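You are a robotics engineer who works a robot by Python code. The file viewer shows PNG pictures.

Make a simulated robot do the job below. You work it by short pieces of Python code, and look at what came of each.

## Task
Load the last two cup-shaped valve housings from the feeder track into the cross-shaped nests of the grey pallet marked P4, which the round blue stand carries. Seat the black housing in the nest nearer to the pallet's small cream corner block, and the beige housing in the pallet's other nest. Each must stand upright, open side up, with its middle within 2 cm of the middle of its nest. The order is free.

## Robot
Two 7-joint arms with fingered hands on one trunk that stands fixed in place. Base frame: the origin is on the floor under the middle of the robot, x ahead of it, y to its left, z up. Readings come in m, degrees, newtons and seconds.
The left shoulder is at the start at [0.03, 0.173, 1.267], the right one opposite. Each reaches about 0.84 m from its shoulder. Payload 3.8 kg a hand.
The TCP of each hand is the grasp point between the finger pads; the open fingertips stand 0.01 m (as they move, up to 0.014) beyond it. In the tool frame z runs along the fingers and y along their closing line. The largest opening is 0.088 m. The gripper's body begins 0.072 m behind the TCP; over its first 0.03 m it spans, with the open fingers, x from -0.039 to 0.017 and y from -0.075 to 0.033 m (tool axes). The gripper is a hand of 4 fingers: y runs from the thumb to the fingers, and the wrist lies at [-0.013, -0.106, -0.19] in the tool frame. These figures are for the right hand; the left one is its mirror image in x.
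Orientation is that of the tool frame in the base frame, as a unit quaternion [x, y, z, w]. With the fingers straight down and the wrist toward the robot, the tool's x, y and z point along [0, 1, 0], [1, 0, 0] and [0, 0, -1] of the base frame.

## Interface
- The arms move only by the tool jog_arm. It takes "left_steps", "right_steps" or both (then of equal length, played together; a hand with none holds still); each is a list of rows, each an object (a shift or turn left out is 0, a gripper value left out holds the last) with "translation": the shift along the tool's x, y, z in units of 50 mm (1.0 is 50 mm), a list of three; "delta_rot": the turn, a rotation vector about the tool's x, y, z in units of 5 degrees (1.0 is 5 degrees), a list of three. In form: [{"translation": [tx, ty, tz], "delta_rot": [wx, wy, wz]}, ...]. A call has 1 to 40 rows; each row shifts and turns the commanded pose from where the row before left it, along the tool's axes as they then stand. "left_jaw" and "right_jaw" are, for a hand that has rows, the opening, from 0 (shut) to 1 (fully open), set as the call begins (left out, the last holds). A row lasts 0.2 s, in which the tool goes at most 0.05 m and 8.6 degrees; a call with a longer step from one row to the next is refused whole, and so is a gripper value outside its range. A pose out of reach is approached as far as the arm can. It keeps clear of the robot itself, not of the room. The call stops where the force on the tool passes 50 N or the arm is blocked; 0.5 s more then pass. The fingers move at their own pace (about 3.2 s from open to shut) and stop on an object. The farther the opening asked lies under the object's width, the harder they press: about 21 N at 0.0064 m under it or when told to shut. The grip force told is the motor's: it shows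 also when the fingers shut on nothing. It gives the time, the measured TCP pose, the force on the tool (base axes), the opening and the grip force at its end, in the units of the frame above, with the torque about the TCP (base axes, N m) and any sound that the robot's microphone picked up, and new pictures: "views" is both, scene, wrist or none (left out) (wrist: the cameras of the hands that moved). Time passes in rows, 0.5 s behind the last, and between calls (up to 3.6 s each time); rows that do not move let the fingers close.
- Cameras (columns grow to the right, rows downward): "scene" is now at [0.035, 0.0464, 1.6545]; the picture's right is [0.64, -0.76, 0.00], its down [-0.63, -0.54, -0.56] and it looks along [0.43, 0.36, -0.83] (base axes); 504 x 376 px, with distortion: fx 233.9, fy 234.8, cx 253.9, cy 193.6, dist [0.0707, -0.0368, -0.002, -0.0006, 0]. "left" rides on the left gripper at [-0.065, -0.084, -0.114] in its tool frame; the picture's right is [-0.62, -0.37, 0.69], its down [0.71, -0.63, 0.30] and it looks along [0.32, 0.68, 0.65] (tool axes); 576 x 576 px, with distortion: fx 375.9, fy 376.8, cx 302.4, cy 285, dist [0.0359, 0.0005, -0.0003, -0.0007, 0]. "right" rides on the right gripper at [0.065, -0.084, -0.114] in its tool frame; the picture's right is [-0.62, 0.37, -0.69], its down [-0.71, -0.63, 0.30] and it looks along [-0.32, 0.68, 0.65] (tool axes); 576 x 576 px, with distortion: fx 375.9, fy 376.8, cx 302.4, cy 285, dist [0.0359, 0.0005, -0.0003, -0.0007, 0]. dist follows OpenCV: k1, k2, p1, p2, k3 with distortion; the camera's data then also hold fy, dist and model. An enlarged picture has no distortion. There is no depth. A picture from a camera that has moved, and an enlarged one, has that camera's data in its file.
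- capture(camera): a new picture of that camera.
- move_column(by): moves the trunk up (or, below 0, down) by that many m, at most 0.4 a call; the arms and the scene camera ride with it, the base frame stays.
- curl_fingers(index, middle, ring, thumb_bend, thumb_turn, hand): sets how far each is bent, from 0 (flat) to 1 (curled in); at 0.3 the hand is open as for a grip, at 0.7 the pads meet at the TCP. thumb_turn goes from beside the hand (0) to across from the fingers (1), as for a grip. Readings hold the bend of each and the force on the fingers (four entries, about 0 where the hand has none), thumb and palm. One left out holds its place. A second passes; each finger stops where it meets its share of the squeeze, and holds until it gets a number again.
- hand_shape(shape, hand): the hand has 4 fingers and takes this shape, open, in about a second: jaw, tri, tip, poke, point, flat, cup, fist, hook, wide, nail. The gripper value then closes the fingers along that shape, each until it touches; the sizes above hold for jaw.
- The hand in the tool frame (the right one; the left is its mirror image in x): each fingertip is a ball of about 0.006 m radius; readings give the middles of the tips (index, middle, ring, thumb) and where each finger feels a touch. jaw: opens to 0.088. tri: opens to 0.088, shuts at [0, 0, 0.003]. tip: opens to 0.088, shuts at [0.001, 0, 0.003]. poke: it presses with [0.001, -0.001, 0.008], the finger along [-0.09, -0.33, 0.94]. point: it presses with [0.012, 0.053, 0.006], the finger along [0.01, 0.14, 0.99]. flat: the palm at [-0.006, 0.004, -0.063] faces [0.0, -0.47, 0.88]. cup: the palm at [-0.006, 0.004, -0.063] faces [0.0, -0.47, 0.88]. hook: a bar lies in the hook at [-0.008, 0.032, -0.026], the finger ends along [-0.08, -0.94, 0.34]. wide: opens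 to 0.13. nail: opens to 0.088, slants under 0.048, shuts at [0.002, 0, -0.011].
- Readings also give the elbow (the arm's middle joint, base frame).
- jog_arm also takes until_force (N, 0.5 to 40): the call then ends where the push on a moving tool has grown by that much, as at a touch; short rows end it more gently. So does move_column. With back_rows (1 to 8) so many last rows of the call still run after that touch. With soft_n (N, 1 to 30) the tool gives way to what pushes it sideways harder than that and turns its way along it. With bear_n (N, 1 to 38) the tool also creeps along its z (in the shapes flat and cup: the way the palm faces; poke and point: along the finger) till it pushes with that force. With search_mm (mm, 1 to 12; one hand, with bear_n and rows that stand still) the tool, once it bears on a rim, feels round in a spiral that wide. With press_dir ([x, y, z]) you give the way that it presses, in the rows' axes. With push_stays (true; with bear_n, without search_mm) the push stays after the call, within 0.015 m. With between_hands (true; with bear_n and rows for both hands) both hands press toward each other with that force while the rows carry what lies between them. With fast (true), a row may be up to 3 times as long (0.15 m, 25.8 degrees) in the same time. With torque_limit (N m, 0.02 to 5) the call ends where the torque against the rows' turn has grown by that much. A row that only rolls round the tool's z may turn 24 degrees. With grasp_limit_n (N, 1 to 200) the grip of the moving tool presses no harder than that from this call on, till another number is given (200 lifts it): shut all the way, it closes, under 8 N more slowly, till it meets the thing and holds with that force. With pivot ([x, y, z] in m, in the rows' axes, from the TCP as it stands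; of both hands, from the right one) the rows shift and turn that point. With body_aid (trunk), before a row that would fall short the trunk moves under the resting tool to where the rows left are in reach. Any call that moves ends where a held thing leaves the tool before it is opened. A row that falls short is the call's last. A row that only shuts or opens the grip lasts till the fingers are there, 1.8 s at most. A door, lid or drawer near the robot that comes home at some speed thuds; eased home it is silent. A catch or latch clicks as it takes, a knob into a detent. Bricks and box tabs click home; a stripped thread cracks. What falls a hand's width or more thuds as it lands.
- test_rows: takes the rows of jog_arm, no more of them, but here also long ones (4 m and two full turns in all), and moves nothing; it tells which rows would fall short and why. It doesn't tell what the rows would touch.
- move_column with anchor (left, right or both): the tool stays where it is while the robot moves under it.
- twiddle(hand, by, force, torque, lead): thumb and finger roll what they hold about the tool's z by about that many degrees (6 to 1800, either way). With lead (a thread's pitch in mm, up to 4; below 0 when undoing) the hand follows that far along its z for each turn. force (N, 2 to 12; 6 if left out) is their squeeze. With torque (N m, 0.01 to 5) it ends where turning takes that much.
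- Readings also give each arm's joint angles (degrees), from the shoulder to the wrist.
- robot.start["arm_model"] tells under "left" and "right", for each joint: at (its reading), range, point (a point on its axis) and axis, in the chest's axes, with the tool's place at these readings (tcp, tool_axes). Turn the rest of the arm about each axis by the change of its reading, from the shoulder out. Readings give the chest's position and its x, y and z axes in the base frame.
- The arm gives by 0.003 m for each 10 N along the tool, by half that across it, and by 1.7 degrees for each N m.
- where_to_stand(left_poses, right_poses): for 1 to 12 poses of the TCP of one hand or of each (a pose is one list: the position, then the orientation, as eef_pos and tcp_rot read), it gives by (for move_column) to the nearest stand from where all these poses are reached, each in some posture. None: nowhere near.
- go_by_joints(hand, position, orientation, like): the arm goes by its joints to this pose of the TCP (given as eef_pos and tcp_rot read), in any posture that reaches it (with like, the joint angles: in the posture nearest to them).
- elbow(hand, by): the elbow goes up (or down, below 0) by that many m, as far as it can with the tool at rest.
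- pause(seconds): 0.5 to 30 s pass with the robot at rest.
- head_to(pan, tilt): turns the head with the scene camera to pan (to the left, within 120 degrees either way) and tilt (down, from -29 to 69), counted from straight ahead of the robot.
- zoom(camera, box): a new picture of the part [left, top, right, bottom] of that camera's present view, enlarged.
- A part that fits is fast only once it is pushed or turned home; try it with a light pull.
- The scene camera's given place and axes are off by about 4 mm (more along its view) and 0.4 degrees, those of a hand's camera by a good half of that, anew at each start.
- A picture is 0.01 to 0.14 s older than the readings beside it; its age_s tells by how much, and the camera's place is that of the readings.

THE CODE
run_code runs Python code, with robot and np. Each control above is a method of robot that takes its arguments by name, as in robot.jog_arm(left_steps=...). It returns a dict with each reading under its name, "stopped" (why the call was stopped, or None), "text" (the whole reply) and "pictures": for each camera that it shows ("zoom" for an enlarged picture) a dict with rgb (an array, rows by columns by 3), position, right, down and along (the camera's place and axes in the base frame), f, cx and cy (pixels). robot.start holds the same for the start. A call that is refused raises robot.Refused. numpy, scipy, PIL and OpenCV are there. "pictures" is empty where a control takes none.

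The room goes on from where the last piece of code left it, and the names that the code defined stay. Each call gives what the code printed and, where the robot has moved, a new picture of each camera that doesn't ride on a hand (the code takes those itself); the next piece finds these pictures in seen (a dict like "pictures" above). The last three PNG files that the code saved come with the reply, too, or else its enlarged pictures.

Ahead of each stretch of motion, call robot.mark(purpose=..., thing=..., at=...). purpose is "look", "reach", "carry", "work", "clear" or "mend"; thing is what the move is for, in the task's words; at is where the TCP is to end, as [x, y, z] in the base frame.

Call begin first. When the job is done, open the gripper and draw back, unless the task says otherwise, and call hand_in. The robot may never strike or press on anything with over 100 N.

Request:
begin()

```text
The code runs in /workdir/runs/start0.
t: 0.0
left_eef_pos: [0.3552, 0.3969, 1.1507]
left_tcp_rot: [0.708, 0.707, 0.0, 0.001]
left_contact_force: [-0.7, 0.1, -0.3]
left_moment: [-0.01, -0.01, 0.0]
left_opening: 0.0877
left_grip_force: 0.0
left_shape: jaw
left_bend: [0.3, 0.3, 0.3, 0.3, 0.97]
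left_finger forces: [0.1, 0.0, 0.0, 0.0, 0.1, 0.1]
left_fingertips: [[-0.0044, 0.0488, 0.0019], [0.0088, 0.0493, 0.0022], [0.0231, 0.0497, 0.0], [-0.0001, -0.0498, 0.0007]]
left_joint angles: [43.8, 1.9, 1.8, 129.3, -127.0, -14.4, 83.3]
left_elbow: [0.0659, 0.311, 1.5576]
right_eef_pos: [0.4294, 0.0148, 1.1482]
right_tcp_rot: [0.707, 0.707, 0.0, 0.0]
right_contact_force: [-0.1, 0.1, 0.3]
right_moment: [-0.02, -0.01, 0.0]
right_opening: 0.0876
right_grip_force: 0.1
right_shape: jaw
right_bend: [0.3, 0.3, 0.3, 0.3, 0.97]
right_finger forces: [0.1, 0.1, 0.1, 0.0, 0.0, 0.0]
right_fingertips: [[0.0053, 0.049, 0.0021], [-0.0092, 0.0505, 0.0033], [-0.023, 0.0505, -0.0006], [-0.0001, -0.0501, 0.0009]]
right_joint angles: [-80.5, 47.9, -59.6, 125.4, 42.6, 5.0, -9.1]
right_elbow: [0.1044, -0.0141, 1.5384]
trunk travel left (down, up): [-0.273, 0.317]
chest position: [0.0006, 0.0003, 1.2662]
chest axes: [[1.0, -0.0004, -0.0002], [0.0004, 1.0, -0.0002], [0.0002, 0.0002, 1.0]]
head pan, tilt: [40.2, 56.1]
at 0 s; pictures: scene
```

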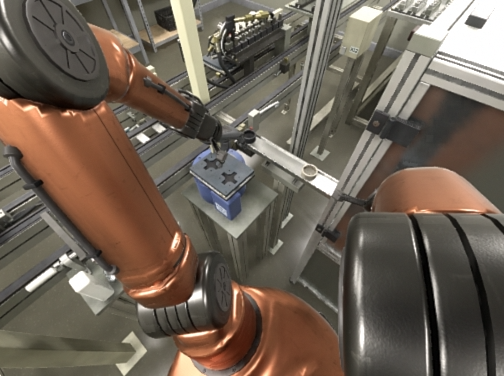

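```python
from PIL import Image
import json
print(robot.start.keys())
print(robot.start['arm_model'])
z=robot.zoom(camera='scene',box=[170,100,350,235])
p=z['pictures']['zoom']
print({k:v for k,v in p.items() if k!='rgb'}, p['rgb'].shape)
Image.fromarray(p['rgb']).save('z1.png')
for c in ['left','right']:
    r=robot.capture(camera=c)
    p=r['pictures'][c]
    print({k:v for k,v in p.items() if k!='rgb'})
    Image.fromarray(p['rgb']).save(c+'.png')
```

```text
dict_keys(['stopped', 'text', 't', 'left_eef_pos', 'left_tcp_rot', 'left_contact_force', 'left_moment', 'left_opening', 'left_grip_force', 'left_shape', 'left_bend', 'left_finger forces', 'left_fingertips', 'left_joint angles', 'left_elbow', 'right_eef_pos', 'right_tcp_rot', 'right_contact_force', 'right_moment', 'right_opening', 'right_grip_force', 'right_shape', 'right_bend', 'right_finger forces', 'right_fingertips', 'right_joint angles', 'right_elbow', 'trunk travel left (down, up)', 'chest position', 'chest axes', 'head pan, tilt', 'pictures', 'arm_model'])
{'left': {'at': [43.79, 1.89, 1.76, 129.28, -127.05, -14.44, 83.28], 'range': [[-129.0, 129.0], [-84.0, 118.0], [-147.0, 147.0], [2.0, 147.0], [-164.0, 164.0], [-115.0, 115.0], [-172.0, 172.0]], 'point': [[0.0298, 0.1191, -0.1483], [0.0298, 0.1733, 0.0003], [0.0321, 0.2085, 0.0904], [0.0637, 0.3125, 0.2913], [0.1344, 0.3599, 0.2357], [0.2477, 0.41, 0.0756], [0.2898, 0.41, 0.0197]], 'axis': [[-0.0002, 0.3428, 0.9394], [-0.6919, 0.6782, -0.2476], [-0.0236, -0.364, -0.9311], [-0.6695, 0.6974, -0.2557], [-0.5598, -0.2474, 0.7909], [0.7931, 0.1166, 0.5978], [-0.602, 0.0002, 0.7985]], 'slides': [False, False, False, False, False, False, False], 'tcp': [0.3536, 0.3974, -0.1142], 'tool_axes': [[0.0004, 1.0, 0.0001], [1.0, -0.0004, 0.0002], [0.0002, 0.0001, -1.0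]]}, 'right': {'at': [-80.5, 47.93, -59.61, 125.39, 42.61, 4.99, -9.08], 'range': [[-129.0, 129.0], [-84.0, 118.0], [-147.0, 147.0], [2.0, 147.0], [-164.0, 164.0], [-115.0, 115.0], [-172.0, 172.0]], 'point': [[0.0298, -0.1194, -0.1483], [0.0298, -0.1736, 0.0002], [0.0416, -0.1293, 0.0854], [0.1014, -0.015, 0.274], [0.1872, 0.0033, 0.2227], [0.3225, 0.0006, 0.0722], [0.3646, 0.0007, 0.0163]], 'axis': [[0.0002, 0.343, -0.9393], [-0.9863, 0.155, 0.0564], [0.1224, 0.4579, 0.8805], [-0.4035, 0.8335, -0.3774], [0.6684, -0.0132, -0.7437], [0.1261, 0.9874, 0.0958], [0.6021, 0.0006, -0.7984]], 'slides': [False, False, False, False, False, False, False], 'tcp': [0.4285, 0.0134, -0.1176], 'tool_axes': [[0.0001, 1.0, 0.0008], [1.0, -0.0001, 0.0004], [0.0004, 0.0008, -1.0]]}}
{'position': array([0.035 , 0.0464, 1.6545]), 'right': array([ 0.6446, -0.7646,  0.    ]), 'down': array([-0.6346, -0.535 , -0.5577]), 'along': array([ 0.4264,  0.3595, -0.83  ]), 'f': 660.5, 'cx': 234.9, 'cy': 259.9, 'age_s': 0.039} (376, 504, 3)
{'position': array([0.2706, 0.3329, 1.2665]), 'right': array([-0.3688, -0.6192, -0.6933]), 'down': array([-0.6283,  0.7157, -0.305 ]), 'along': array([ 0.6851,  0.3231, -0.653 ]), 'f': 375.9, 'cx': 302.4, 'cy': 285.0, 'fy': 376.8, 'dist': array([ 0.0359,  0.0005, -0.0003, -0.0007,  0.    ]), 'model': 'radial', 'age_s': 0.017}
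{'position': array([0.3437, 0.0783, 1.262 ]), 'right': array([ 0.3696, -0.6199,  0.6922]), 'down': array([-0.6292, -0.7152, -0.3044]), 'along': array([ 0.6838, -0.323 , -0.6543]), 'f': 375.9, 'cx': 302.4, 'cy': 285.0, 'fy': 376.8, 'dist': array([ 0.0359,  0.0005, -0.0003, -0.0007,  0.    ]), 'model': 'radial', 'age_s': 0.022}
at 0 s; pictures: z1.png, left.png, right.png
```

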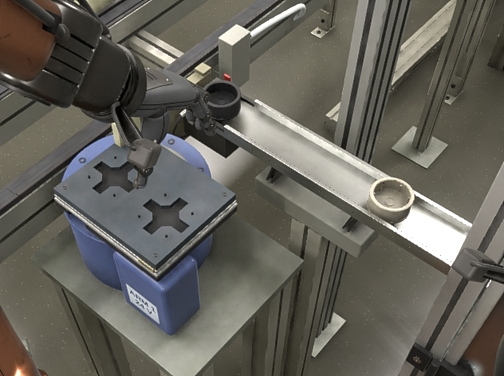

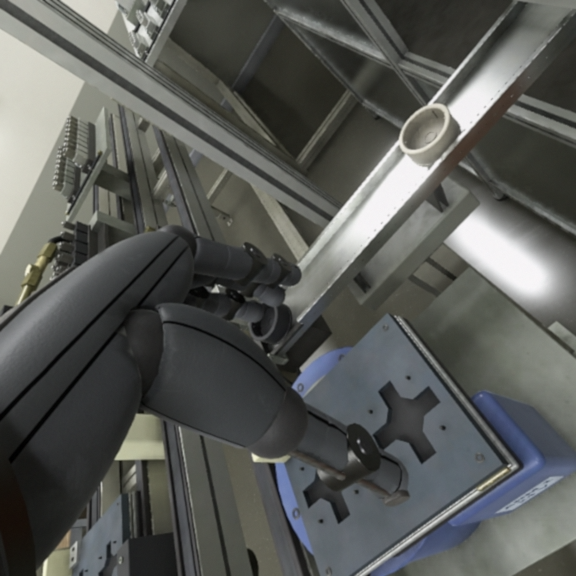

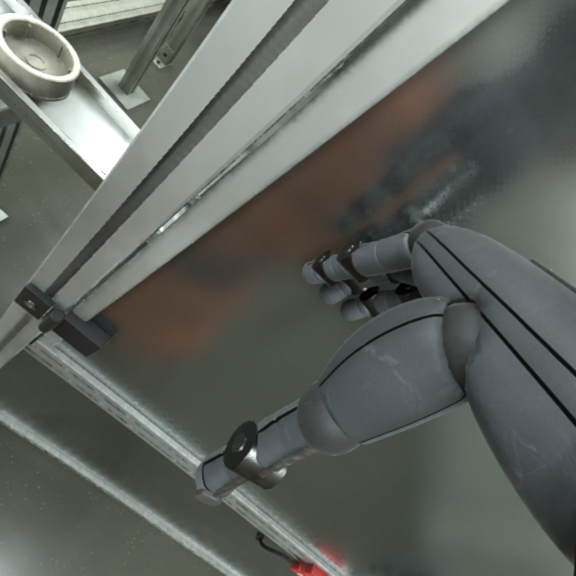

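```python
import cv2
from scipy.spatial.transform import Rotation as Ro
def ray(p,u,v):
    f=p['f']; fy=p.get('fy',f)
    K=np.array([[f,0,p['cx']],[0,fy,p['cy']],[0,0,1.]])
    d=np.array(p.get('dist',np.zeros(5)),float)
    x,y=cv2.undistortPoints(np.array([[[u,v]]],float),K,d)[0,0]
    r=x*np.array(p['right'])+y*np.array(p['down'])+np.array(p['along'])
    return np.array(p['position'],float), r/np.linalg.norm(r)
def atz(p,u,v,z):
    o,r=ray(p,u,v); return o+r*(z-o[2])/r[2]
def tri(*obs):
    A=np.zeros((3,3));b=np.zeros(3);rs=[ray(*o) for o in obs]
    for o,r in rs:
        M=np.eye(3)-np.outer(r,r);A+=M;b+=M@o
    X=np.linalg.solve(A,b)
    return X,[round(float(np.linalg.norm(np.cross(X-o,r))),4) for o,r in rs]
def proj(p,X):
    X=np.atleast_2d(X)-np.array(p['position'])
    c=np.stack([X@np.array(p['right']),X@np.array(p['down']),X@np.array(p['along'])],1)
    f=p['f']; fy=p.get('fy',f)
    K=np.array([[f,0,p['cx']],[0,fy,p['cy']],[0,0,1.]])
    d=np.array(p.get('dist',np.zeros(5)),float)
    return cv2.projectPoints(c,np.zeros(3),np.zeros(3),K,d)[0][:,0]
def zm(cam,box,name,s=2):
    p=robot.zoom(camera=cam,box=box)['pictures']['zoom']
    im=Image.fromarray(p['rgb']); im.resize((im.width*s,im.height*s),Image.LANCZOS).save(name+'.png')
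    return p
np.set_printoptions(precision=4,suppress=True)
zs_pal=zm('scene',[180,140,270,207],'a')
zl_pal=zm('left',[250,290,536,576],'b')
zs_blk=zm('scene',[215,110,285,162],'c')
```

```text
at 0 s; pictures: a.png, b.png, c.png
```

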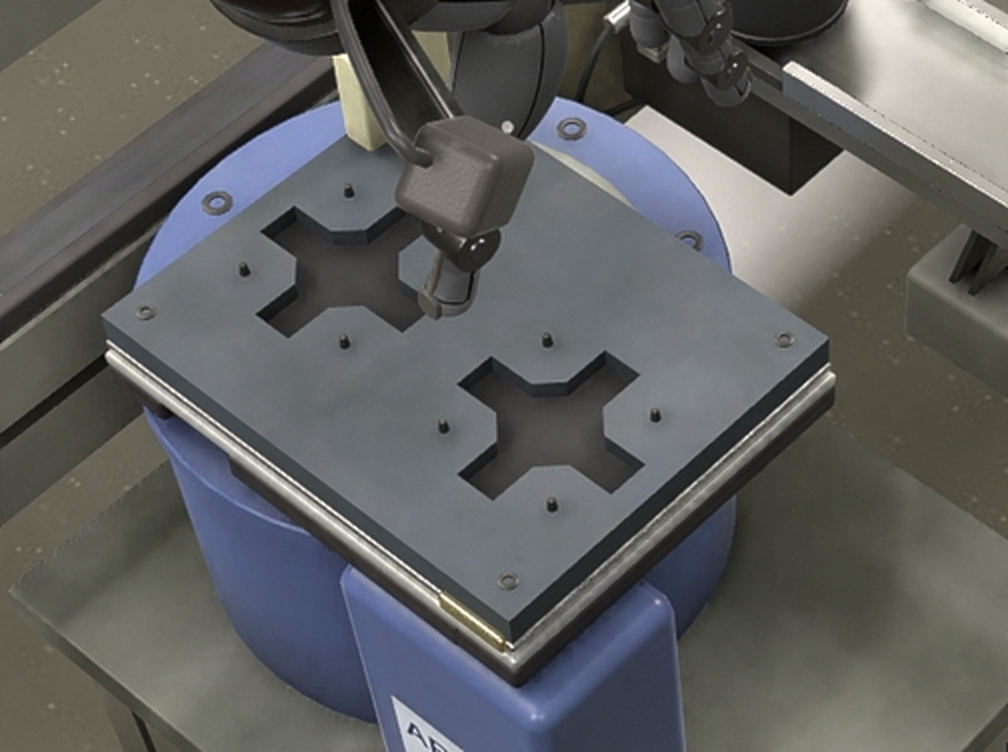

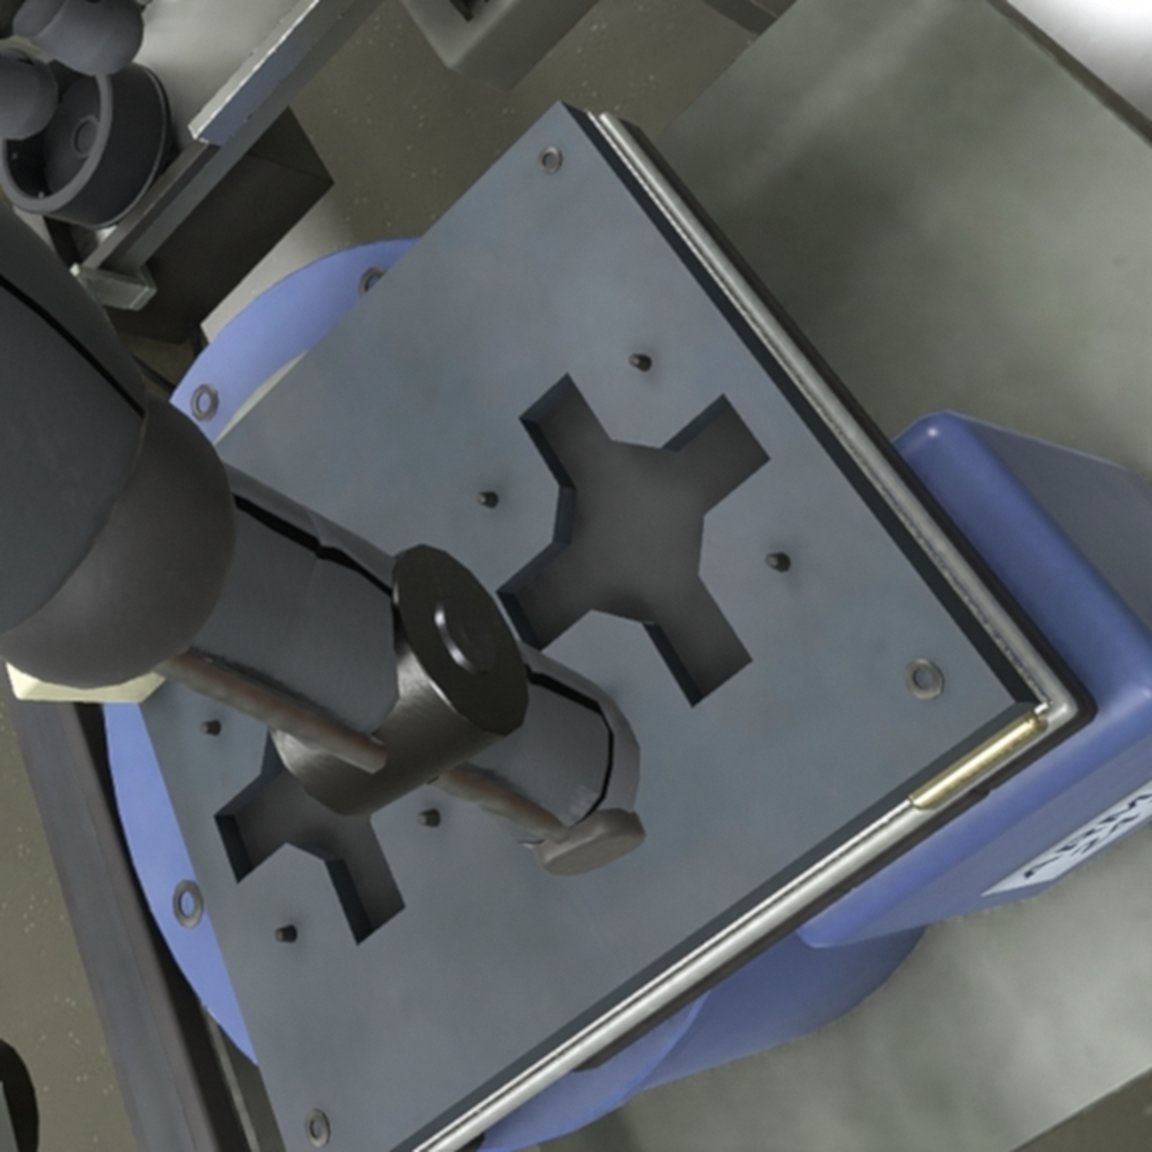

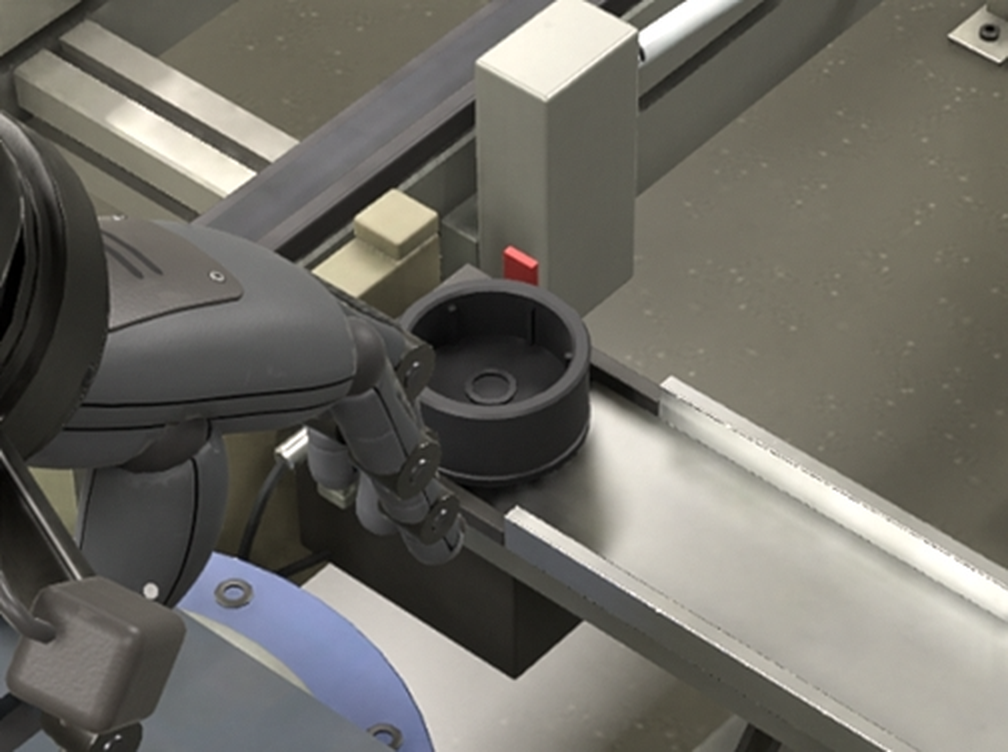

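```python
def T2(p,a,q,b,s=2):
    return tri((p,(a[0]+.5)/s-.5,(a[1]+.5)/s-.5),(q,(b[0]+.5)/s-.5,(b[1]+.5)/s-.5))
pairs={'bolt_near':((508,581),(924,678)),'bolt_right':((784,339),(550,159)),'bolt_left':((145,312),(317,1127)),
'c_near':((511,622),(1018,704)),'c_right':((829,336),(561,101)),
'n1a':((606,351),(568,373)),'n1b':((640,375),(519,417)),
'pinA':((655,412),(636,359)),'pinB':((552,501),(774,561)),'pinC':((547,337),(484,497)),
'pin2a':((344,339),(426,818)),'pin2b':((244,266),(283,935)),'pin2c':((348,187),(207,728))}
for k,(a,b) in pairs.items(): print(k,T2(zs_pal,a,zl_pal,b))
zs_be=zm('scene',[285,152,345,197],'a')
zl_be=zm('left',[370,75,490,195],'b')
zr_be=zm('right',[0,0,160,160],'c')
```

```text
bolt_near (array([0.3356, 0.4343, 0.9517]), [0.0001, 0.0001])
bolt_right (array([0.4721, 0.4339, 0.9485]), [0.0004, 0.0004])
bolt_left (array([0.3357, 0.6089, 0.9522]), [0.0, 0.0])
c_near (array([0.3242, 0.4225, 0.9525]), [0.0005, 0.0005])
c_right (array([0.4828, 0.4229, 0.948 ]), [0.0001, 0.0001])
n1a (array([0.3889, 0.4315, 1.0231]), [0.0022, 0.0022])
n1b (array([0.489 , 0.53  , 0.8326]), [0.0032, 0.0032])
pinA (array([0.418 , 0.4448, 0.9512]), [0.0003, 0.0003])
pinB (array([0.3669, 0.4444, 0.9539]), [0.0001, 0.0001])
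pinC (array([0.4184, 0.4957, 0.9504]), [0.0001, 0.0001])
pin2a (array([0.3699, 0.545 , 0.956 ]), [0.0002, 0.0002])
pin2b (array([0.3688, 0.5926, 0.9593]), [0.0, 0.0])
pin2c (array([0.4175, 0.591 , 0.9601]), [0.0, 0.0])
at 0 s; pictures: a.png, b.png, c.png
```

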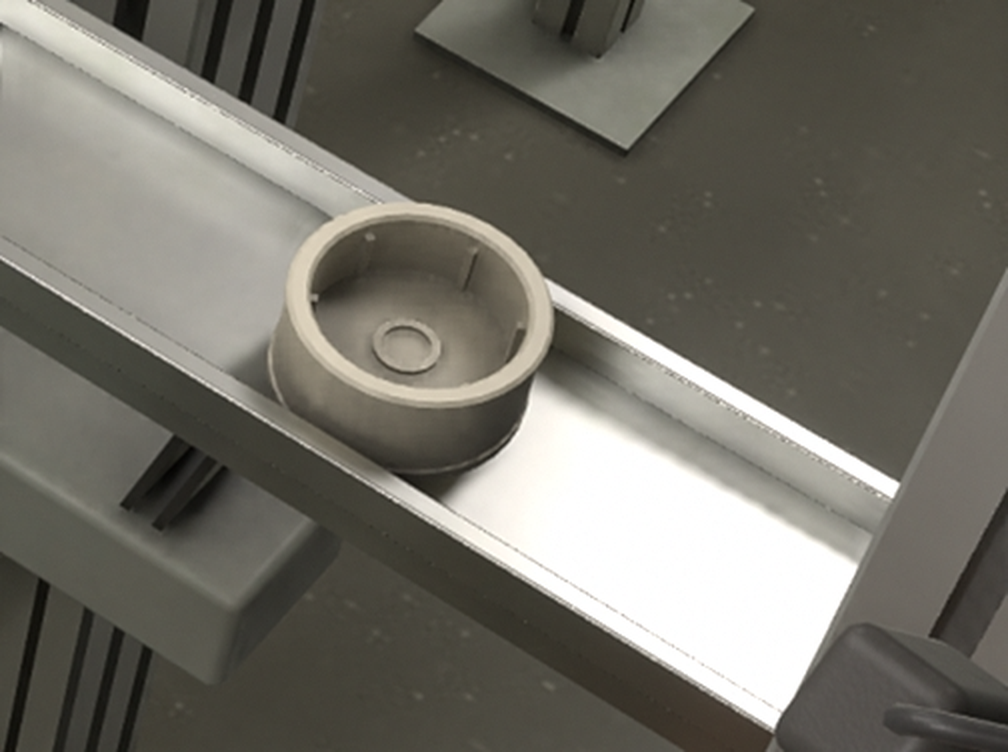

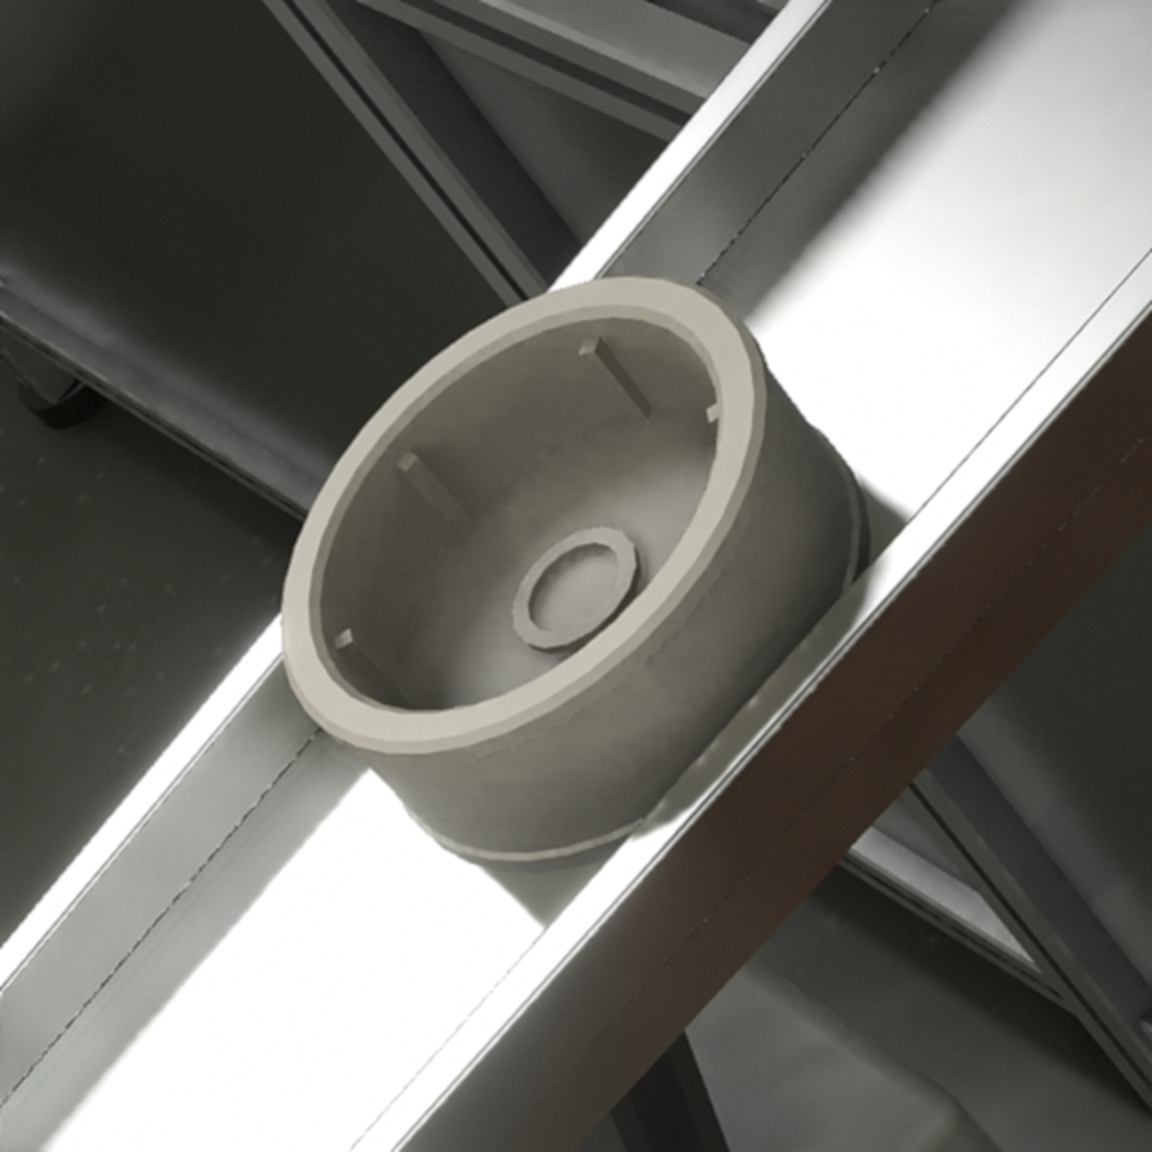

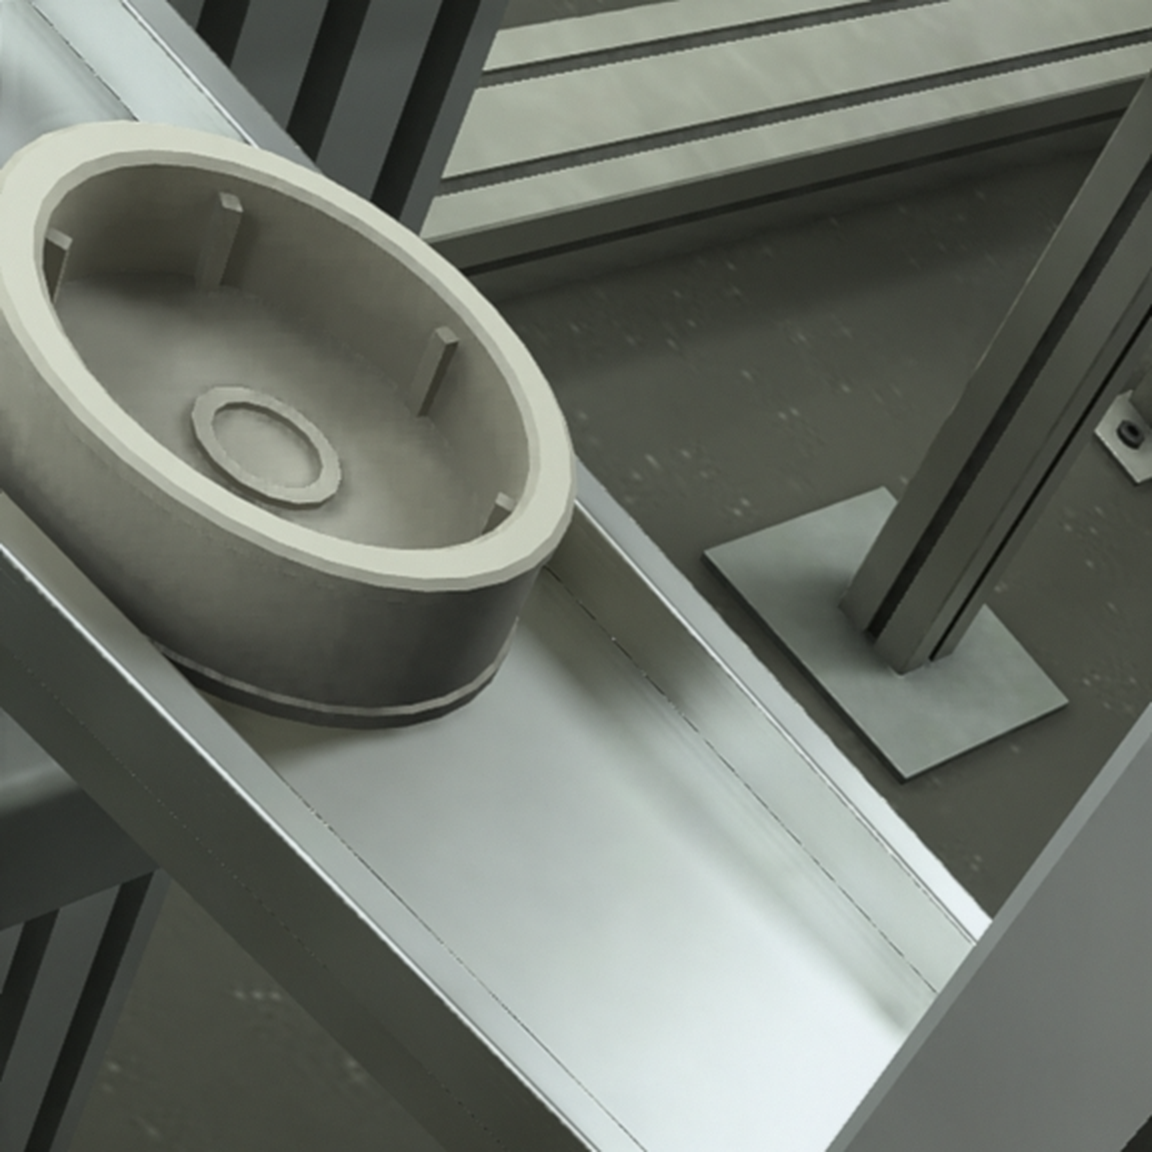

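```python
from scipy.optimize import least_squares
def S(a,s=2): return ((a[0]+.5)/s-.5,(a[1]+.5)/s-.5)
print('boss',tri((zs_be,*S((406,346))),(zl_be,*S((575,588))),(zr_be,*S((266,446)))))
print('boss sl',T2(zs_be,(406,346),zl_be,(575,588)),'lr',T2(zr_be,(266,446),zl_be,(575,588)))
def fitc(obs,x0):
    def res(x):
        r=[]
        for p,pts in obs:
            for a in pts:
                X=atz(p,*S(a),x[2]); r.append(np.hypot(X[0]-x[0],X[1]-x[1])-x[3])
        return r
    s=least_squares(res,x0); return s.x,np.round(np.array(res(s.x))*1000,1)
# inner rim
os_=(zs_be,[(306,290),(330,240),(400,217),(470,232),(520,275),(533,320),(500,370),(440,389),(370,374),(322,335)])
ol_=(zl_be,[(310,610),(330,530),(400,430),(500,345),(620,306),(700,335),(728,410),(700,520),(600,643),(500,699),(420,713),(340,685)])
or_=(zr_be,[(37,235),(70,168),(140,148),(260,177),(400,260),(500,365),(540,465),(500,532),(400,549),(260,503),(130,415),(55,312)])
print(fitc([os_,ol_,or_],[.6,.24,1.03,.025]))
print(fitc([ol_,or_],[.6,.24,1.03,.025]))
os2=(zs_be,[(286,290),(318,228),(405,202),(480,219),(537,265),(553,320),(515,385),(440,408),(360,392),(305,347)])
ol2=(zl_be,[(282,620),(305,525),(400,385),(500,312),(630,276),(720,305),(765,410),(735,535),(620,670),(500,735),(400,754),(310,712)])
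or2=(zr_be,[(50,135),(130,121),(260,148),(420,238),(530,360),(576,470),(530,568),(420,591),(260,545),(110,445),(20,335)])
print(fitc([os2,ol2,or2],[.6,.24,1.03,.03]))
print(fitc([ol2,or2],[.6,.24,1.03,.03]))
print('black boss',T2(zs_blk,(490,386),zl_pal,(85,135)))
print('rail end',T2(zs_blk,(506,516),zl_pal,(194,138)), T2(zs_blk,(517,507),zl_pal,(189,126)))
zl_blk=zm('left',[225,275,335,385],'a')
zs_all=zm('scene',[190,60,430,240],'b')
```

```text
boss (array([0.625 , 0.2598, 0.927 ]), [0.0012, 0.002, 0.0024])
boss sl (array([0.6282, 0.2597, 0.9253]), [0.0009, 0.0009]) lr (array([0.6241, 0.2603, 0.9275]), [0.0021, 0.0021])
(array([0.6247, 0.2596, 0.9436, 0.0261]), array([-1. , -0.5, -0.2,  0.4,  0.9,  1.2,  0.3, -0.2, -1. , -1.3,  2.7,
        2.7,  1.6,  1.5,  0.6, -0.6, -1.7, -1.9, -1.3, -0.9, -0.2,  1.4,
        1.4,  0.9, -0. , -2.5, -4.3, -3.6, -1.2,  0. ,  1.1,  1.5,  2.3,
        1.8]))
(array([1.0276, 0.3983, 1.2644, 0.7575]), array([-0.1, -0.2, -0.2, -0.1, -0. ,  0. ,  0.1,  0.2,  0.2,  0.1,  0.1,
       -0. , -0.1,  0. ,  0.1,  0.2,  0.2,  0.1,  0.1, -0. , -0.1, -0.2,
       -0.2, -0.1]))
(array([0.6255, 0.2594, 0.9424, 0.031 ]), array([-0.9, -0.5,  0. ,  0.7,  1.1,  0.6,  0.2,  0. , -0. , -0.6,  2.1,
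        2.6,  3.2,  2.2,  0.1, -1.6, -2.4, -1.4, -1. , -1. ,  0. ,  1.1,
        0.2, -0.8, -2. , -3.1, -3.9, -2.5, -0.5,  1.2,  2.2,  2.6,  2.3]))
(array([5.9102, 1.7109, 1.2643, 5.8033]), array([-0.2, -0.2, -0.2, -0.1, -0. ,  0.1,  0.2,  0.2,  0.2,  0.1,  0. ,
       -0.1,  0. ,  0.1,  0.2,  0.2,  0.2,  0.1, -0. , -0.1, -0.2, -0.2,
       -0.2]))
black boss (array([0.6254, 0.5729, 0.9284]), [0.0004, 0.0004])
rail end (array([0.5928, 0.5384, 0.92  ]), [0.0006, 0.0006]) (array([0.5956, 0.5364, 0.9228]), [0.0006, 0.0006])
at 0 s; pictures: a.png, b.png
```

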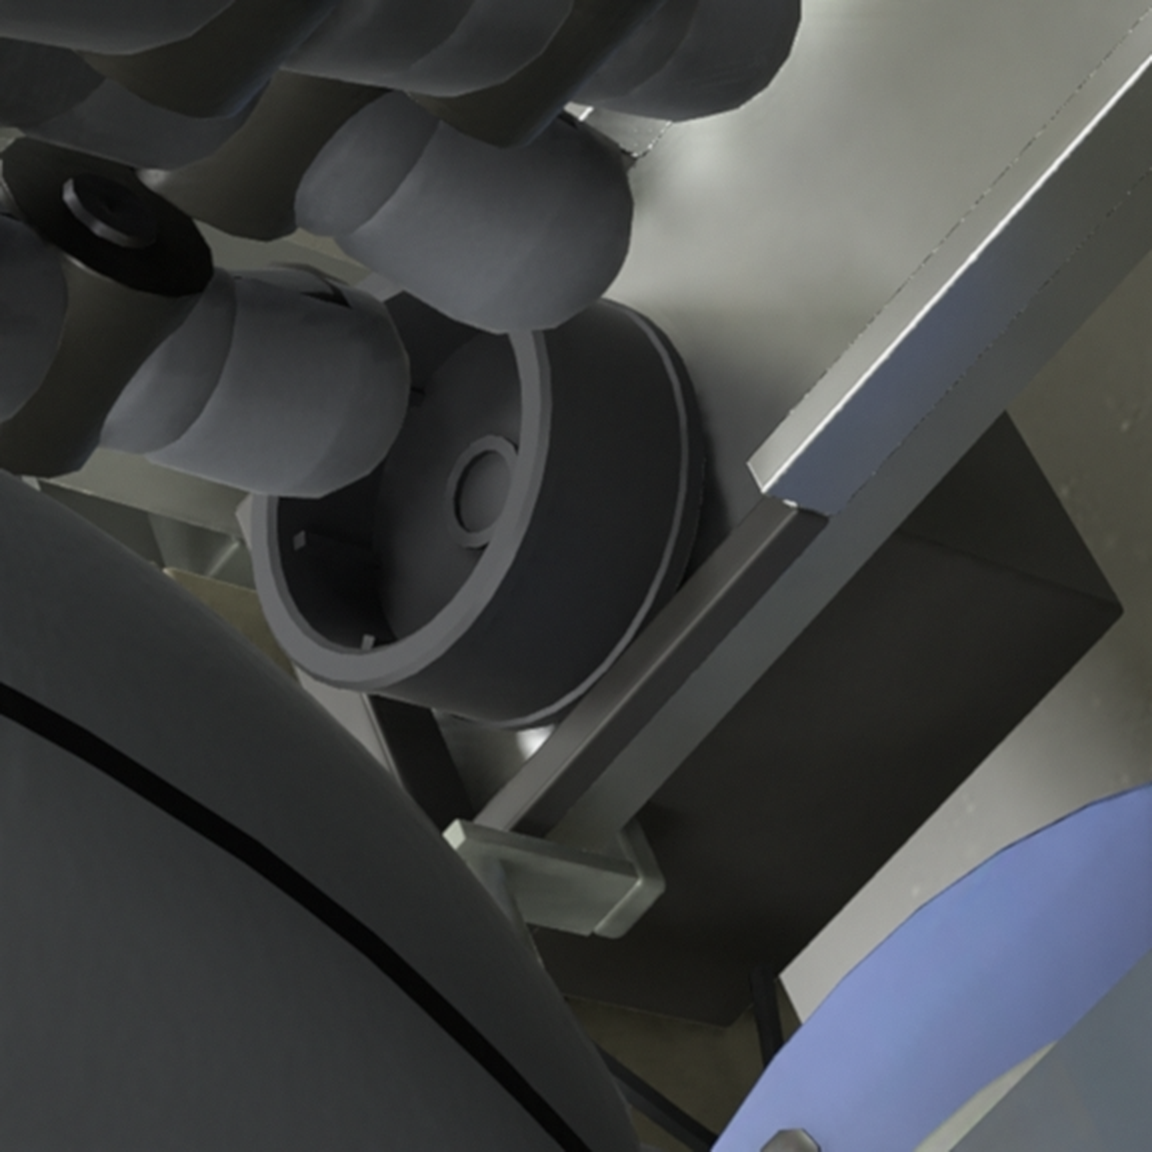

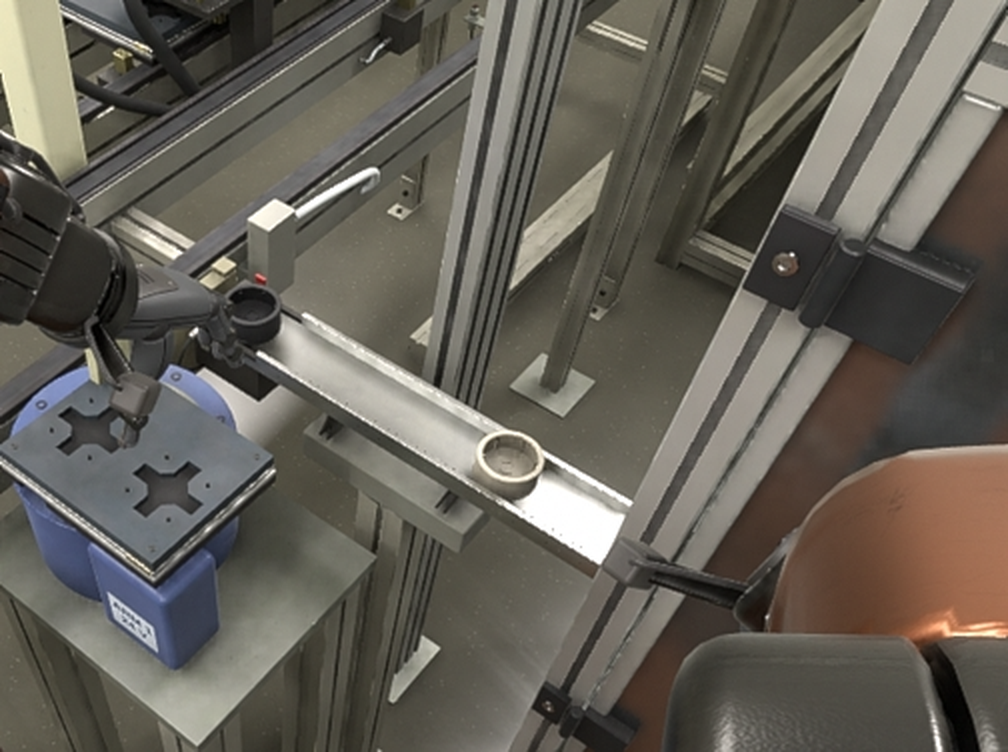

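```python
zp=0.9505
n1=[(492,356),(457,384),(497,413),(497,445),(457,476),(493,499),(535,466),(571,466),(612,492),(644,463),(604,436),(604,405),(640,375),(606,351),(567,383),(533,384)]
P=np.array([atz(zs_pal,*S(a),zp) for a in n1]); c1=P.mean(0); print('nest1 scene',c1); print(((P-c1)*1000)[:,:2].round(1).tolist())
n1l=[(568,373),(519,417),(559,484),(554,541),(497,593),(533,655),(594,610),(645,623),(692,708),(753,660),(699,574),(704,515),(770,459),(724,394),(663,447),(613,440)]
P=np.array([atz(zl_pal,*S(a),zp) for a in n1l]); c1=P.mean(0); print('nest1 left',c1); print(((P-c1)*1000)[:,:2].round(1).tolist())
for a,b in [((606,351),(519,417)),((640,375),(568,373)),((644,463),(724,394)),((612,492),(770,459)),((493,499),(753,660)),((457,476),(692,708)),((492,356),(497,593)),((256,315),(357,945)),((288,337),(405,907)),((260,232),(237,884)),((296,206),(214,818))]:
    print(T2(zs_pal,a,zl_pal,b))
print('depth',T2(zs_pal,(606,366),zl_pal,(535,422)),T2(zs_pal,(297,220),zl_pal,(234,817)))
# beige in left camera alone
def fitz(p,pts,z):
    P=np.array([atz(p,*S(a),z) for a in pts])
    s=least_squares(lambda x:np.hypot(P[:,0]-x[0],P[:,1]-x[1])-x[2],[*P[:,:2].mean(0),.03]); return s.x,np.abs(s.fun).max().round(4)
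for o in (os_,ol_,or_,os2,ol2,or2): print(fitz(*o,0.943))
def hz(p,a,xy):
    o,r=ray(p,*S(a)); t=np.dot(np.array(xy)-o[:2],r[:2])/np.dot(r[:2],r[:2]); return o+t*r
def cyl(p,a,c,R):
    o,r=ray(p,*S(a)); d=o[:2]-c; A=r[:2]@r[:2];B=2*d@r[:2];C=d@d-R*R
    t=(-B-np.sqrt(max(B*B-4*A*C,0)))/2/A; return o+t*r
cr=fitz(*or_,0.943)[0][:2]; cl=fitz(*ol_,0.943)[0][:2]
print('flange top',cyl(zr_be,(300,705),cr,.0305),'bottom',cyl(zr_be,(300,723),cr,.0305))
print('flange top',cyl(zl_be,(570,853),cl,.0305),'bottom',cyl(zl_be,(570,869),cl,.0305))
for z in (0.921,):
  print('rails scene',[atz(zs_be,*S(a),z) for a in [(200,383),(200,368),(750,410),(750,425)]])
  print('rails left',[atz(zl_be,*S(a),z) for a in [(1000,470),(1000,420),(700,130),(700,178)]])
  print('rails right',[atz(zr_be,*S(a),z) for a in [(400,960),(400,905),(800,730),(800,752)]])
```

```text
nest1 scene [0.3916 0.4687 0.9505]
[[8.4, 35.7], [-8.1, 36.2], [-8.3, 17.1], [-18.0, 7.6], [-35.9, 8.8], [-35.0, -7.0], [-16.2, -8.2], [-8.5, -17.4], [-7.5, -35.1], [8.2, -35.1], [7.9, -17.2], [17.6, -8.2], [35.0, -8.8], [35.3, 7.3], [16.4, 7.9], [8.6, 16.4]]
nest1 left [0.3916 0.4691 0.9505]
[[35.5, -8.5], [35.7, 8.0], [17.3, 8.3], [8.3, 16.7], [7.9, 35.9], [-7.7, 35.5], [-8.7, 16.9], [-17.4, 8.2], [-35.7, 9.2], [-35.6, -7.8], [-16.6, -8.3], [-8.2, -16.6], [-8.1, -35.5], [8.3, -35.9], [8.2, -17.6], [16.7, -8.7]]
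(array([0.431 , 0.4805, 0.9431]), [0.0, 0.0])
(array([0.4289, 0.4622, 0.9466]), [0.0001, 0.0001])
(array([0.3993, 0.4329, 0.9516]), [0.0001, 0.0001])
(array([0.3834, 0.4332, 0.9514]), [0.0002, 0.0002])
(array([0.3553, 0.4601, 0.9532]), [0.0001, 0.0001])
(array([0.3569, 0.4794, 0.9476]), [0.0002, 0.0002])
(array([0.3998, 0.5047, 0.9505]), [0.0004, 0.0004])
(array([0.359 , 0.5777, 0.9538]), [0.0003, 0.0003])
(array([0.3589, 0.5612, 0.9545]), [0.0, 0.0])
(array([0.3855, 0.6037, 0.9549]), [0.0002, 0.0002])
(array([0.3979, 0.5964, 0.963 ]), [0.0001, 0.0001])
depth (array([0.4326, 0.4827, 0.9318]), [0.0002, 0.0002]) (array([0.4003, 0.6016, 0.9499]), [0.0001, 0.0001])
(array([0.626, 0.259, 0.026]), np.float64(0.0003))
(array([0.6274, 0.2602, 0.0264]), np.float64(0.0007))
(array([0.6223, 0.2597, 0.0257]), np.float64(0.0011))
(array([0.6256, 0.2587, 0.031 ]), np.float64(0.0004))
(array([0.6272, 0.2604, 0.0312]), np.float64(0.0008))
(array([0.622 , 0.2591, 0.0305]), np.float64(0.0006))
flange top [0.605  0.2345 0.9173] bottom [0.6056 0.2341 0.9138]
flange top [0.608  0.2837 0.9173] bottom [0.6093 0.2847 0.914 ]
rails scene [array([0.5896, 0.2916, 0.921 ]), array([0.5934, 0.2942, 0.921 ]), array([0.6664, 0.1881, 0.921 ]), array([0.6624, 0.1858, 0.921 ])]
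rails left [array([0.5938, 0.2259, 0.921 ]), array([0.599 , 0.2213, 0.921 ]), array([0.6715, 0.2064, 0.921 ]), array([0.6656, 0.2114, 0.921 ])]
rails right [array([0.5859, 0.2017, 0.921 ]), array([0.5918, 0.2074, 0.921 ]), array([0.6635, 0.2077, 0.921 ]), array([0.6606, 0.2051, 0.921 ])]
at 0 s; pictures: none, as the robot has not moved
```

```python
print('pins2 scene',[atz(zs_pal,*S(a),zp) for a in [(344,346),(244,273),(349,194)]])
print('pins1 scene',[atz(zs_pal,*S(a),zp) for a in [(655,418),(552,508),(547,344),(444,430)]])
print('nest2',[atz(zs_pal,*S(a),zp) for a in [(256,315),(288,337),(260,232),(296,206),(403,333)]])
print('nest2 l',[atz(zl_pal,*S(a),zp) for a in [(357,945),(405,907),(237,884),(214,818)]])
b0=atz(zs_pal,*S((347,137)),zp);b1=atz(zs_pal,*S((371,152)),zp);print('block',b0,b1,hz(zs_pal,(333,57),b0[:2]))
for z in (0.9,0.95,1.0,1.05): print('box top',z,[atz(zs_blk,*S(a),z) for a in [(476,62),(546,99),(638,33)]],'red',atz(zs_blk,*S((520,255)),z))
def Rt(yaw,tilt=0):
    R0=np.array([[0,1,0],[1,0,0],[0,0,-1.]]).T
    return Ro.from_euler('z',yaw,degrees=True)*Ro.from_euler('y',-tilt,degrees=True)*Ro.from_matrix(R0)
def pose(p,yaw,tilt=0): return [*map(float,p),*map(float,Rt(yaw,tilt).as_quat())]
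for name,p in [('blk',(.626,.573,.934)),('be',(.626,.26,.934)),('n2',(.392,.569,.97)),('n1',(.392,.469,.97))]:
    for yaw in (0,20,35,60,80):
        r=robot.where_to_stand(left_poses=[pose(p,yaw)]); print(name,yaw,r['text'][:200])
```

```text
pins2 scene [array([0.3704, 0.5464, 0.9505]), array([0.3708, 0.5971, 0.9505]), array([0.4207, 0.5959, 0.9505])]
pins1 scene [array([0.4162, 0.4435, 0.9505]), array([0.3665, 0.4442, 0.9505]), array([0.4161, 0.4936, 0.9505]), array([0.3666, 0.4944, 0.9505])]
nest2 [array([0.3604, 0.5798, 0.9505]), array([0.3607, 0.5641, 0.9505]), array([0.3876, 0.6069, 0.9505]), array([0.4044, 0.6062, 0.9505]), array([0.3875, 0.535 , 0.9505])]
nest2 l [array([0.36  , 0.5807, 0.9505]), array([0.36  , 0.5642, 0.9505]), array([0.3873, 0.6078, 0.9505]), array([0.4033, 0.6074, 0.9505])]
block [0.4398 0.6166 0.9505] [0.4402 0.6045 0.9505] [0.4406 0.616  0.9903]
box top 0.9 [array([0.7675, 0.7022, 0.9   ]), array([0.768 , 0.6708, 0.9   ]), array([0.8159, 0.6692, 0.9   ])] red [0.7018 0.626  0.9   ]
box top 0.95 [array([0.7189, 0.6588, 0.95  ]), array([0.7194, 0.6294, 0.95  ]), array([0.7642, 0.628 , 0.95  ])] red [0.6576 0.5876 0.95  ]
box top 1.0 [array([0.6704, 0.6153, 1.    ]), array([0.6709, 0.5881, 1.    ]), array([0.7124, 0.5867, 1.    ])] red [0.6134 0.5492 1.    ]
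box top 1.05 [array([0.6218, 0.5718, 1.05  ]), array([0.6223, 0.5467, 1.05  ]), array([0.6607, 0.5454, 1.05  ])] red [0.5692 0.5108 1.05  ]
blk 0 by: None
blk 20 by: None
blk 35 by: None
blk 60 by: None
blk 80 by: None
be 0 by: -0.1
be 20 by: -0.1
be 35 by: -0.1
be 60 by: -0.1
be 80 by: -0.1
n2 0 by: 0.0
n2 20 by: 0.0
n2 35 by: 0.0
n2 60 by: 0.0
n2 80 by: 0.0
n1 0 by: 0.0
n1 20 by: 0.0
n1 35 by: 0.0
n1 60 by: 0.0
n1 80 by: 0.0
at 0 s; pictures: scene
```

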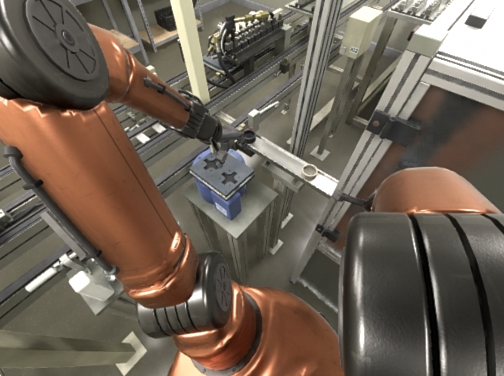

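```python
AM=robot.start['arm_model']['left']
def fk(q,chest=np.array([0.0006,0.0003,1.2662])):
    pts=np.array(AM['point']);ax=np.array(AM['axis']);R=np.eye(3);t=np.zeros(3);out=[]
    for i in range(7):
        out.append(R@pts[i]+t+chest)
        Ri=Ro.from_rotvec(ax[i]/np.linalg.norm(ax[i])*np.radians(q[i]-AM['at'][i])).as_matrix()
        t=t+R@(pts[i]-Ri@pts[i]);R=R@Ri
    return R@np.array(AM['tcp'])+t+chest,R@np.array(AM['tool_axes']).T,np.array(out)
for e in (2,10,20,30,40,50,60):
    q=list(AM['at']);q[3]=e;o=fk(q)[2];print(e,np.linalg.norm(o[5]-o[1]))
for yaw in (0,20,35,50,60):
    for tilt in (0,4,8,12,16,20):
        p=np.array((.626,.573,.934)); w=p+Rt(yaw,tilt).apply([.013,-.106,-.19])
        r=robot.where_to_stand(left_poses=[pose(p,yaw,tilt)]); print(yaw,tilt,w,round(np.hypot(w[0]-.03,w[1]-.173),3),r['text'][:200])
```

```text
2 0.6212679230374911
10 0.6239477763476272
20 0.6230293622773957
30 0.6173767171121458
40 0.6070330670545593
50 0.5920775310811106
60 0.5726245552584377
0 0 [0.52  0.586 1.124] 0.641 by: None
0 4 [0.507  0.586  1.1161] 0.631 by: None
0 8 [0.4946 0.586  1.1074] 0.622 by: None
0 12 [0.4828 0.586  1.0978] 0.613 by: None
0 16 [0.4717 0.586  1.0874] 0.605 by: None
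0 20 [0.4614 0.586  1.0763] 0.597 by: None
20 0 [0.5219 0.549  1.124 ] 0.619 by: None
20 4 [0.5097 0.5445 1.1161] 0.607 by: None
20 8 [0.4981 0.5403 1.1074] 0.595 by: None
20 12 [0.487  0.5362 1.0978] 0.584 by: -0.1
20 16 [0.4766 0.5325 1.0874] 0.573 by: -0.1
20 20 [0.4669 0.5289 1.0763] 0.564 by: -0.2
35 0 [0.5317 0.5228 1.124 ] 0.612 by: None
35 4 [0.5211 0.5154 1.1161] 0.599 by: None
35 8 [0.5109 0.5083 1.1074] 0.586 by: -0.1
35 12 [0.5013 0.5015 1.0978] 0.574 by: -0.1
35 16 [0.4922 0.4952 1.0874] 0.563 by: -0.1
35 20 [0.4837 0.4892 1.0763] 0.553 by: -0.2
50 0 [0.5479 0.5002 1.124 ] 0.613 by: None
50 4 [0.5396 0.4902 1.1161] 0.6 by: None
50 8 [0.5316 0.4807 1.1074] 0.588 by: -0.1
50 12 [0.524  0.4717 1.0978] 0.577 by: -0.1
50 16 [0.5169 0.4632 1.0874] 0.567 by: -0.1
50 20 [0.5102 0.4553 1.0763] 0.557 by: -0.2
60 0 [0.5617 0.4877 1.124 ] 0.618 by: None
60 4 [0.5552 0.4764 1.1161] 0.607 by: None
60 8 [0.549  0.4657 1.1074] 0.596 by: None
60 12 [0.5431 0.4555 1.0978] 0.586 by: -0.1
60 16 [0.5376 0.4459 1.0874] 0.576 by: -0.1
60 20 [0.5324 0.437  1.0763] 0.568 by: -0.2
at 0 s; pictures: scene
```

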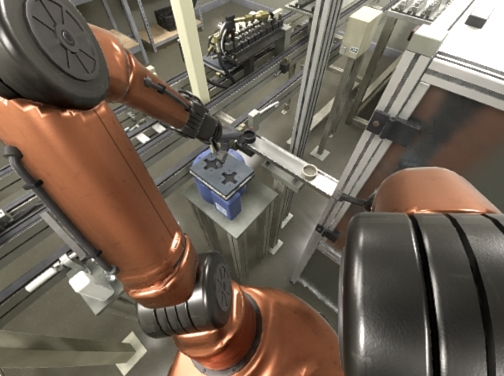

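```python
pr=robot.capture(camera='right')['pictures']['right']; pl=robot.capture(camera='left')['pictures']['left']
print('hinge bolt',tri((pr,33,302),(zs_all,*S((786,263)))))
print('below right hand px',proj(pr,[[.43,.015,1.1],[.43,.015,1.0],[.43,.015,.9],[.49,.015,1.0],[.37,.015,1.0]]))
print('low rail',hz(zl_blk,(800,508),(.5905,.538)),hz(zl_blk,(828,516),(.5905,.538)),hz(zl_blk,(768,494),(.5905,.538)))
print('stop', T2(zs_blk,(345,507),zl_blk,(618,936)))
for z in (.91,.915,.92,.925): print(z,atz(zl_blk,*S((460,822)),z),atz(zl_blk,*S((478,820)),z),atz(zl_blk,*S((368,698)),z),atz(zl_blk,*S((240,512)),z),atz(zs_blk,*S((467,264)),z))
print(T2(zs_blk,(467,264),zl_blk,(240,512)))
zl_up=zm('left',[0,0,400,400],'a')
zs_w=zm('scene',[130,0,400,200],'b')
```

```text
hinge bolt (array([0.2637, 0.0693, 1.4931]), [0.0072, 0.0072])
below right hand px [[218.9689 367.1361]
 [135.4902 392.2805]
 [ 85.6519 407.38  ]
 [188.5338 327.7236]
 [ 59.2217 484.5028]]
low rail [0.5908 0.5375 0.9153] [0.5909 0.5374 0.9101] [0.591  0.5372 0.9215]
stop (array([0.6058, 0.6244, 0.8633]), [0.0047, 0.0047])
0.91 [0.6035 0.6129 0.91  ] [0.6012 0.6099 0.91  ] [0.6336 0.6199 0.91  ] [0.6819 0.6297 0.91  ] [0.6785 0.6287 0.91  ]
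0.915 [0.5988 0.609  0.915 ] [0.5965 0.606  0.915 ] [0.6285 0.6159 0.915 ] [0.6762 0.6256 0.915 ] [0.6742 0.6248 0.915 ]
0.92 [0.5941 0.6051 0.92  ] [0.5919 0.6021 0.92  ] [0.6234 0.6119 0.92  ] [0.6704 0.6214 0.92  ] [0.6698 0.6208 0.92  ]
0.925 [0.5895 0.6012 0.925 ] [0.5873 0.5982 0.925 ] [0.6183 0.6079 0.925 ] [0.6646 0.6172 0.925 ] [0.6655 0.6169 0.925 ]
(array([0.6688, 0.6201, 0.9213]), [0.0002, 0.0002])
at 0 s; pictures: a.png, b.png
```

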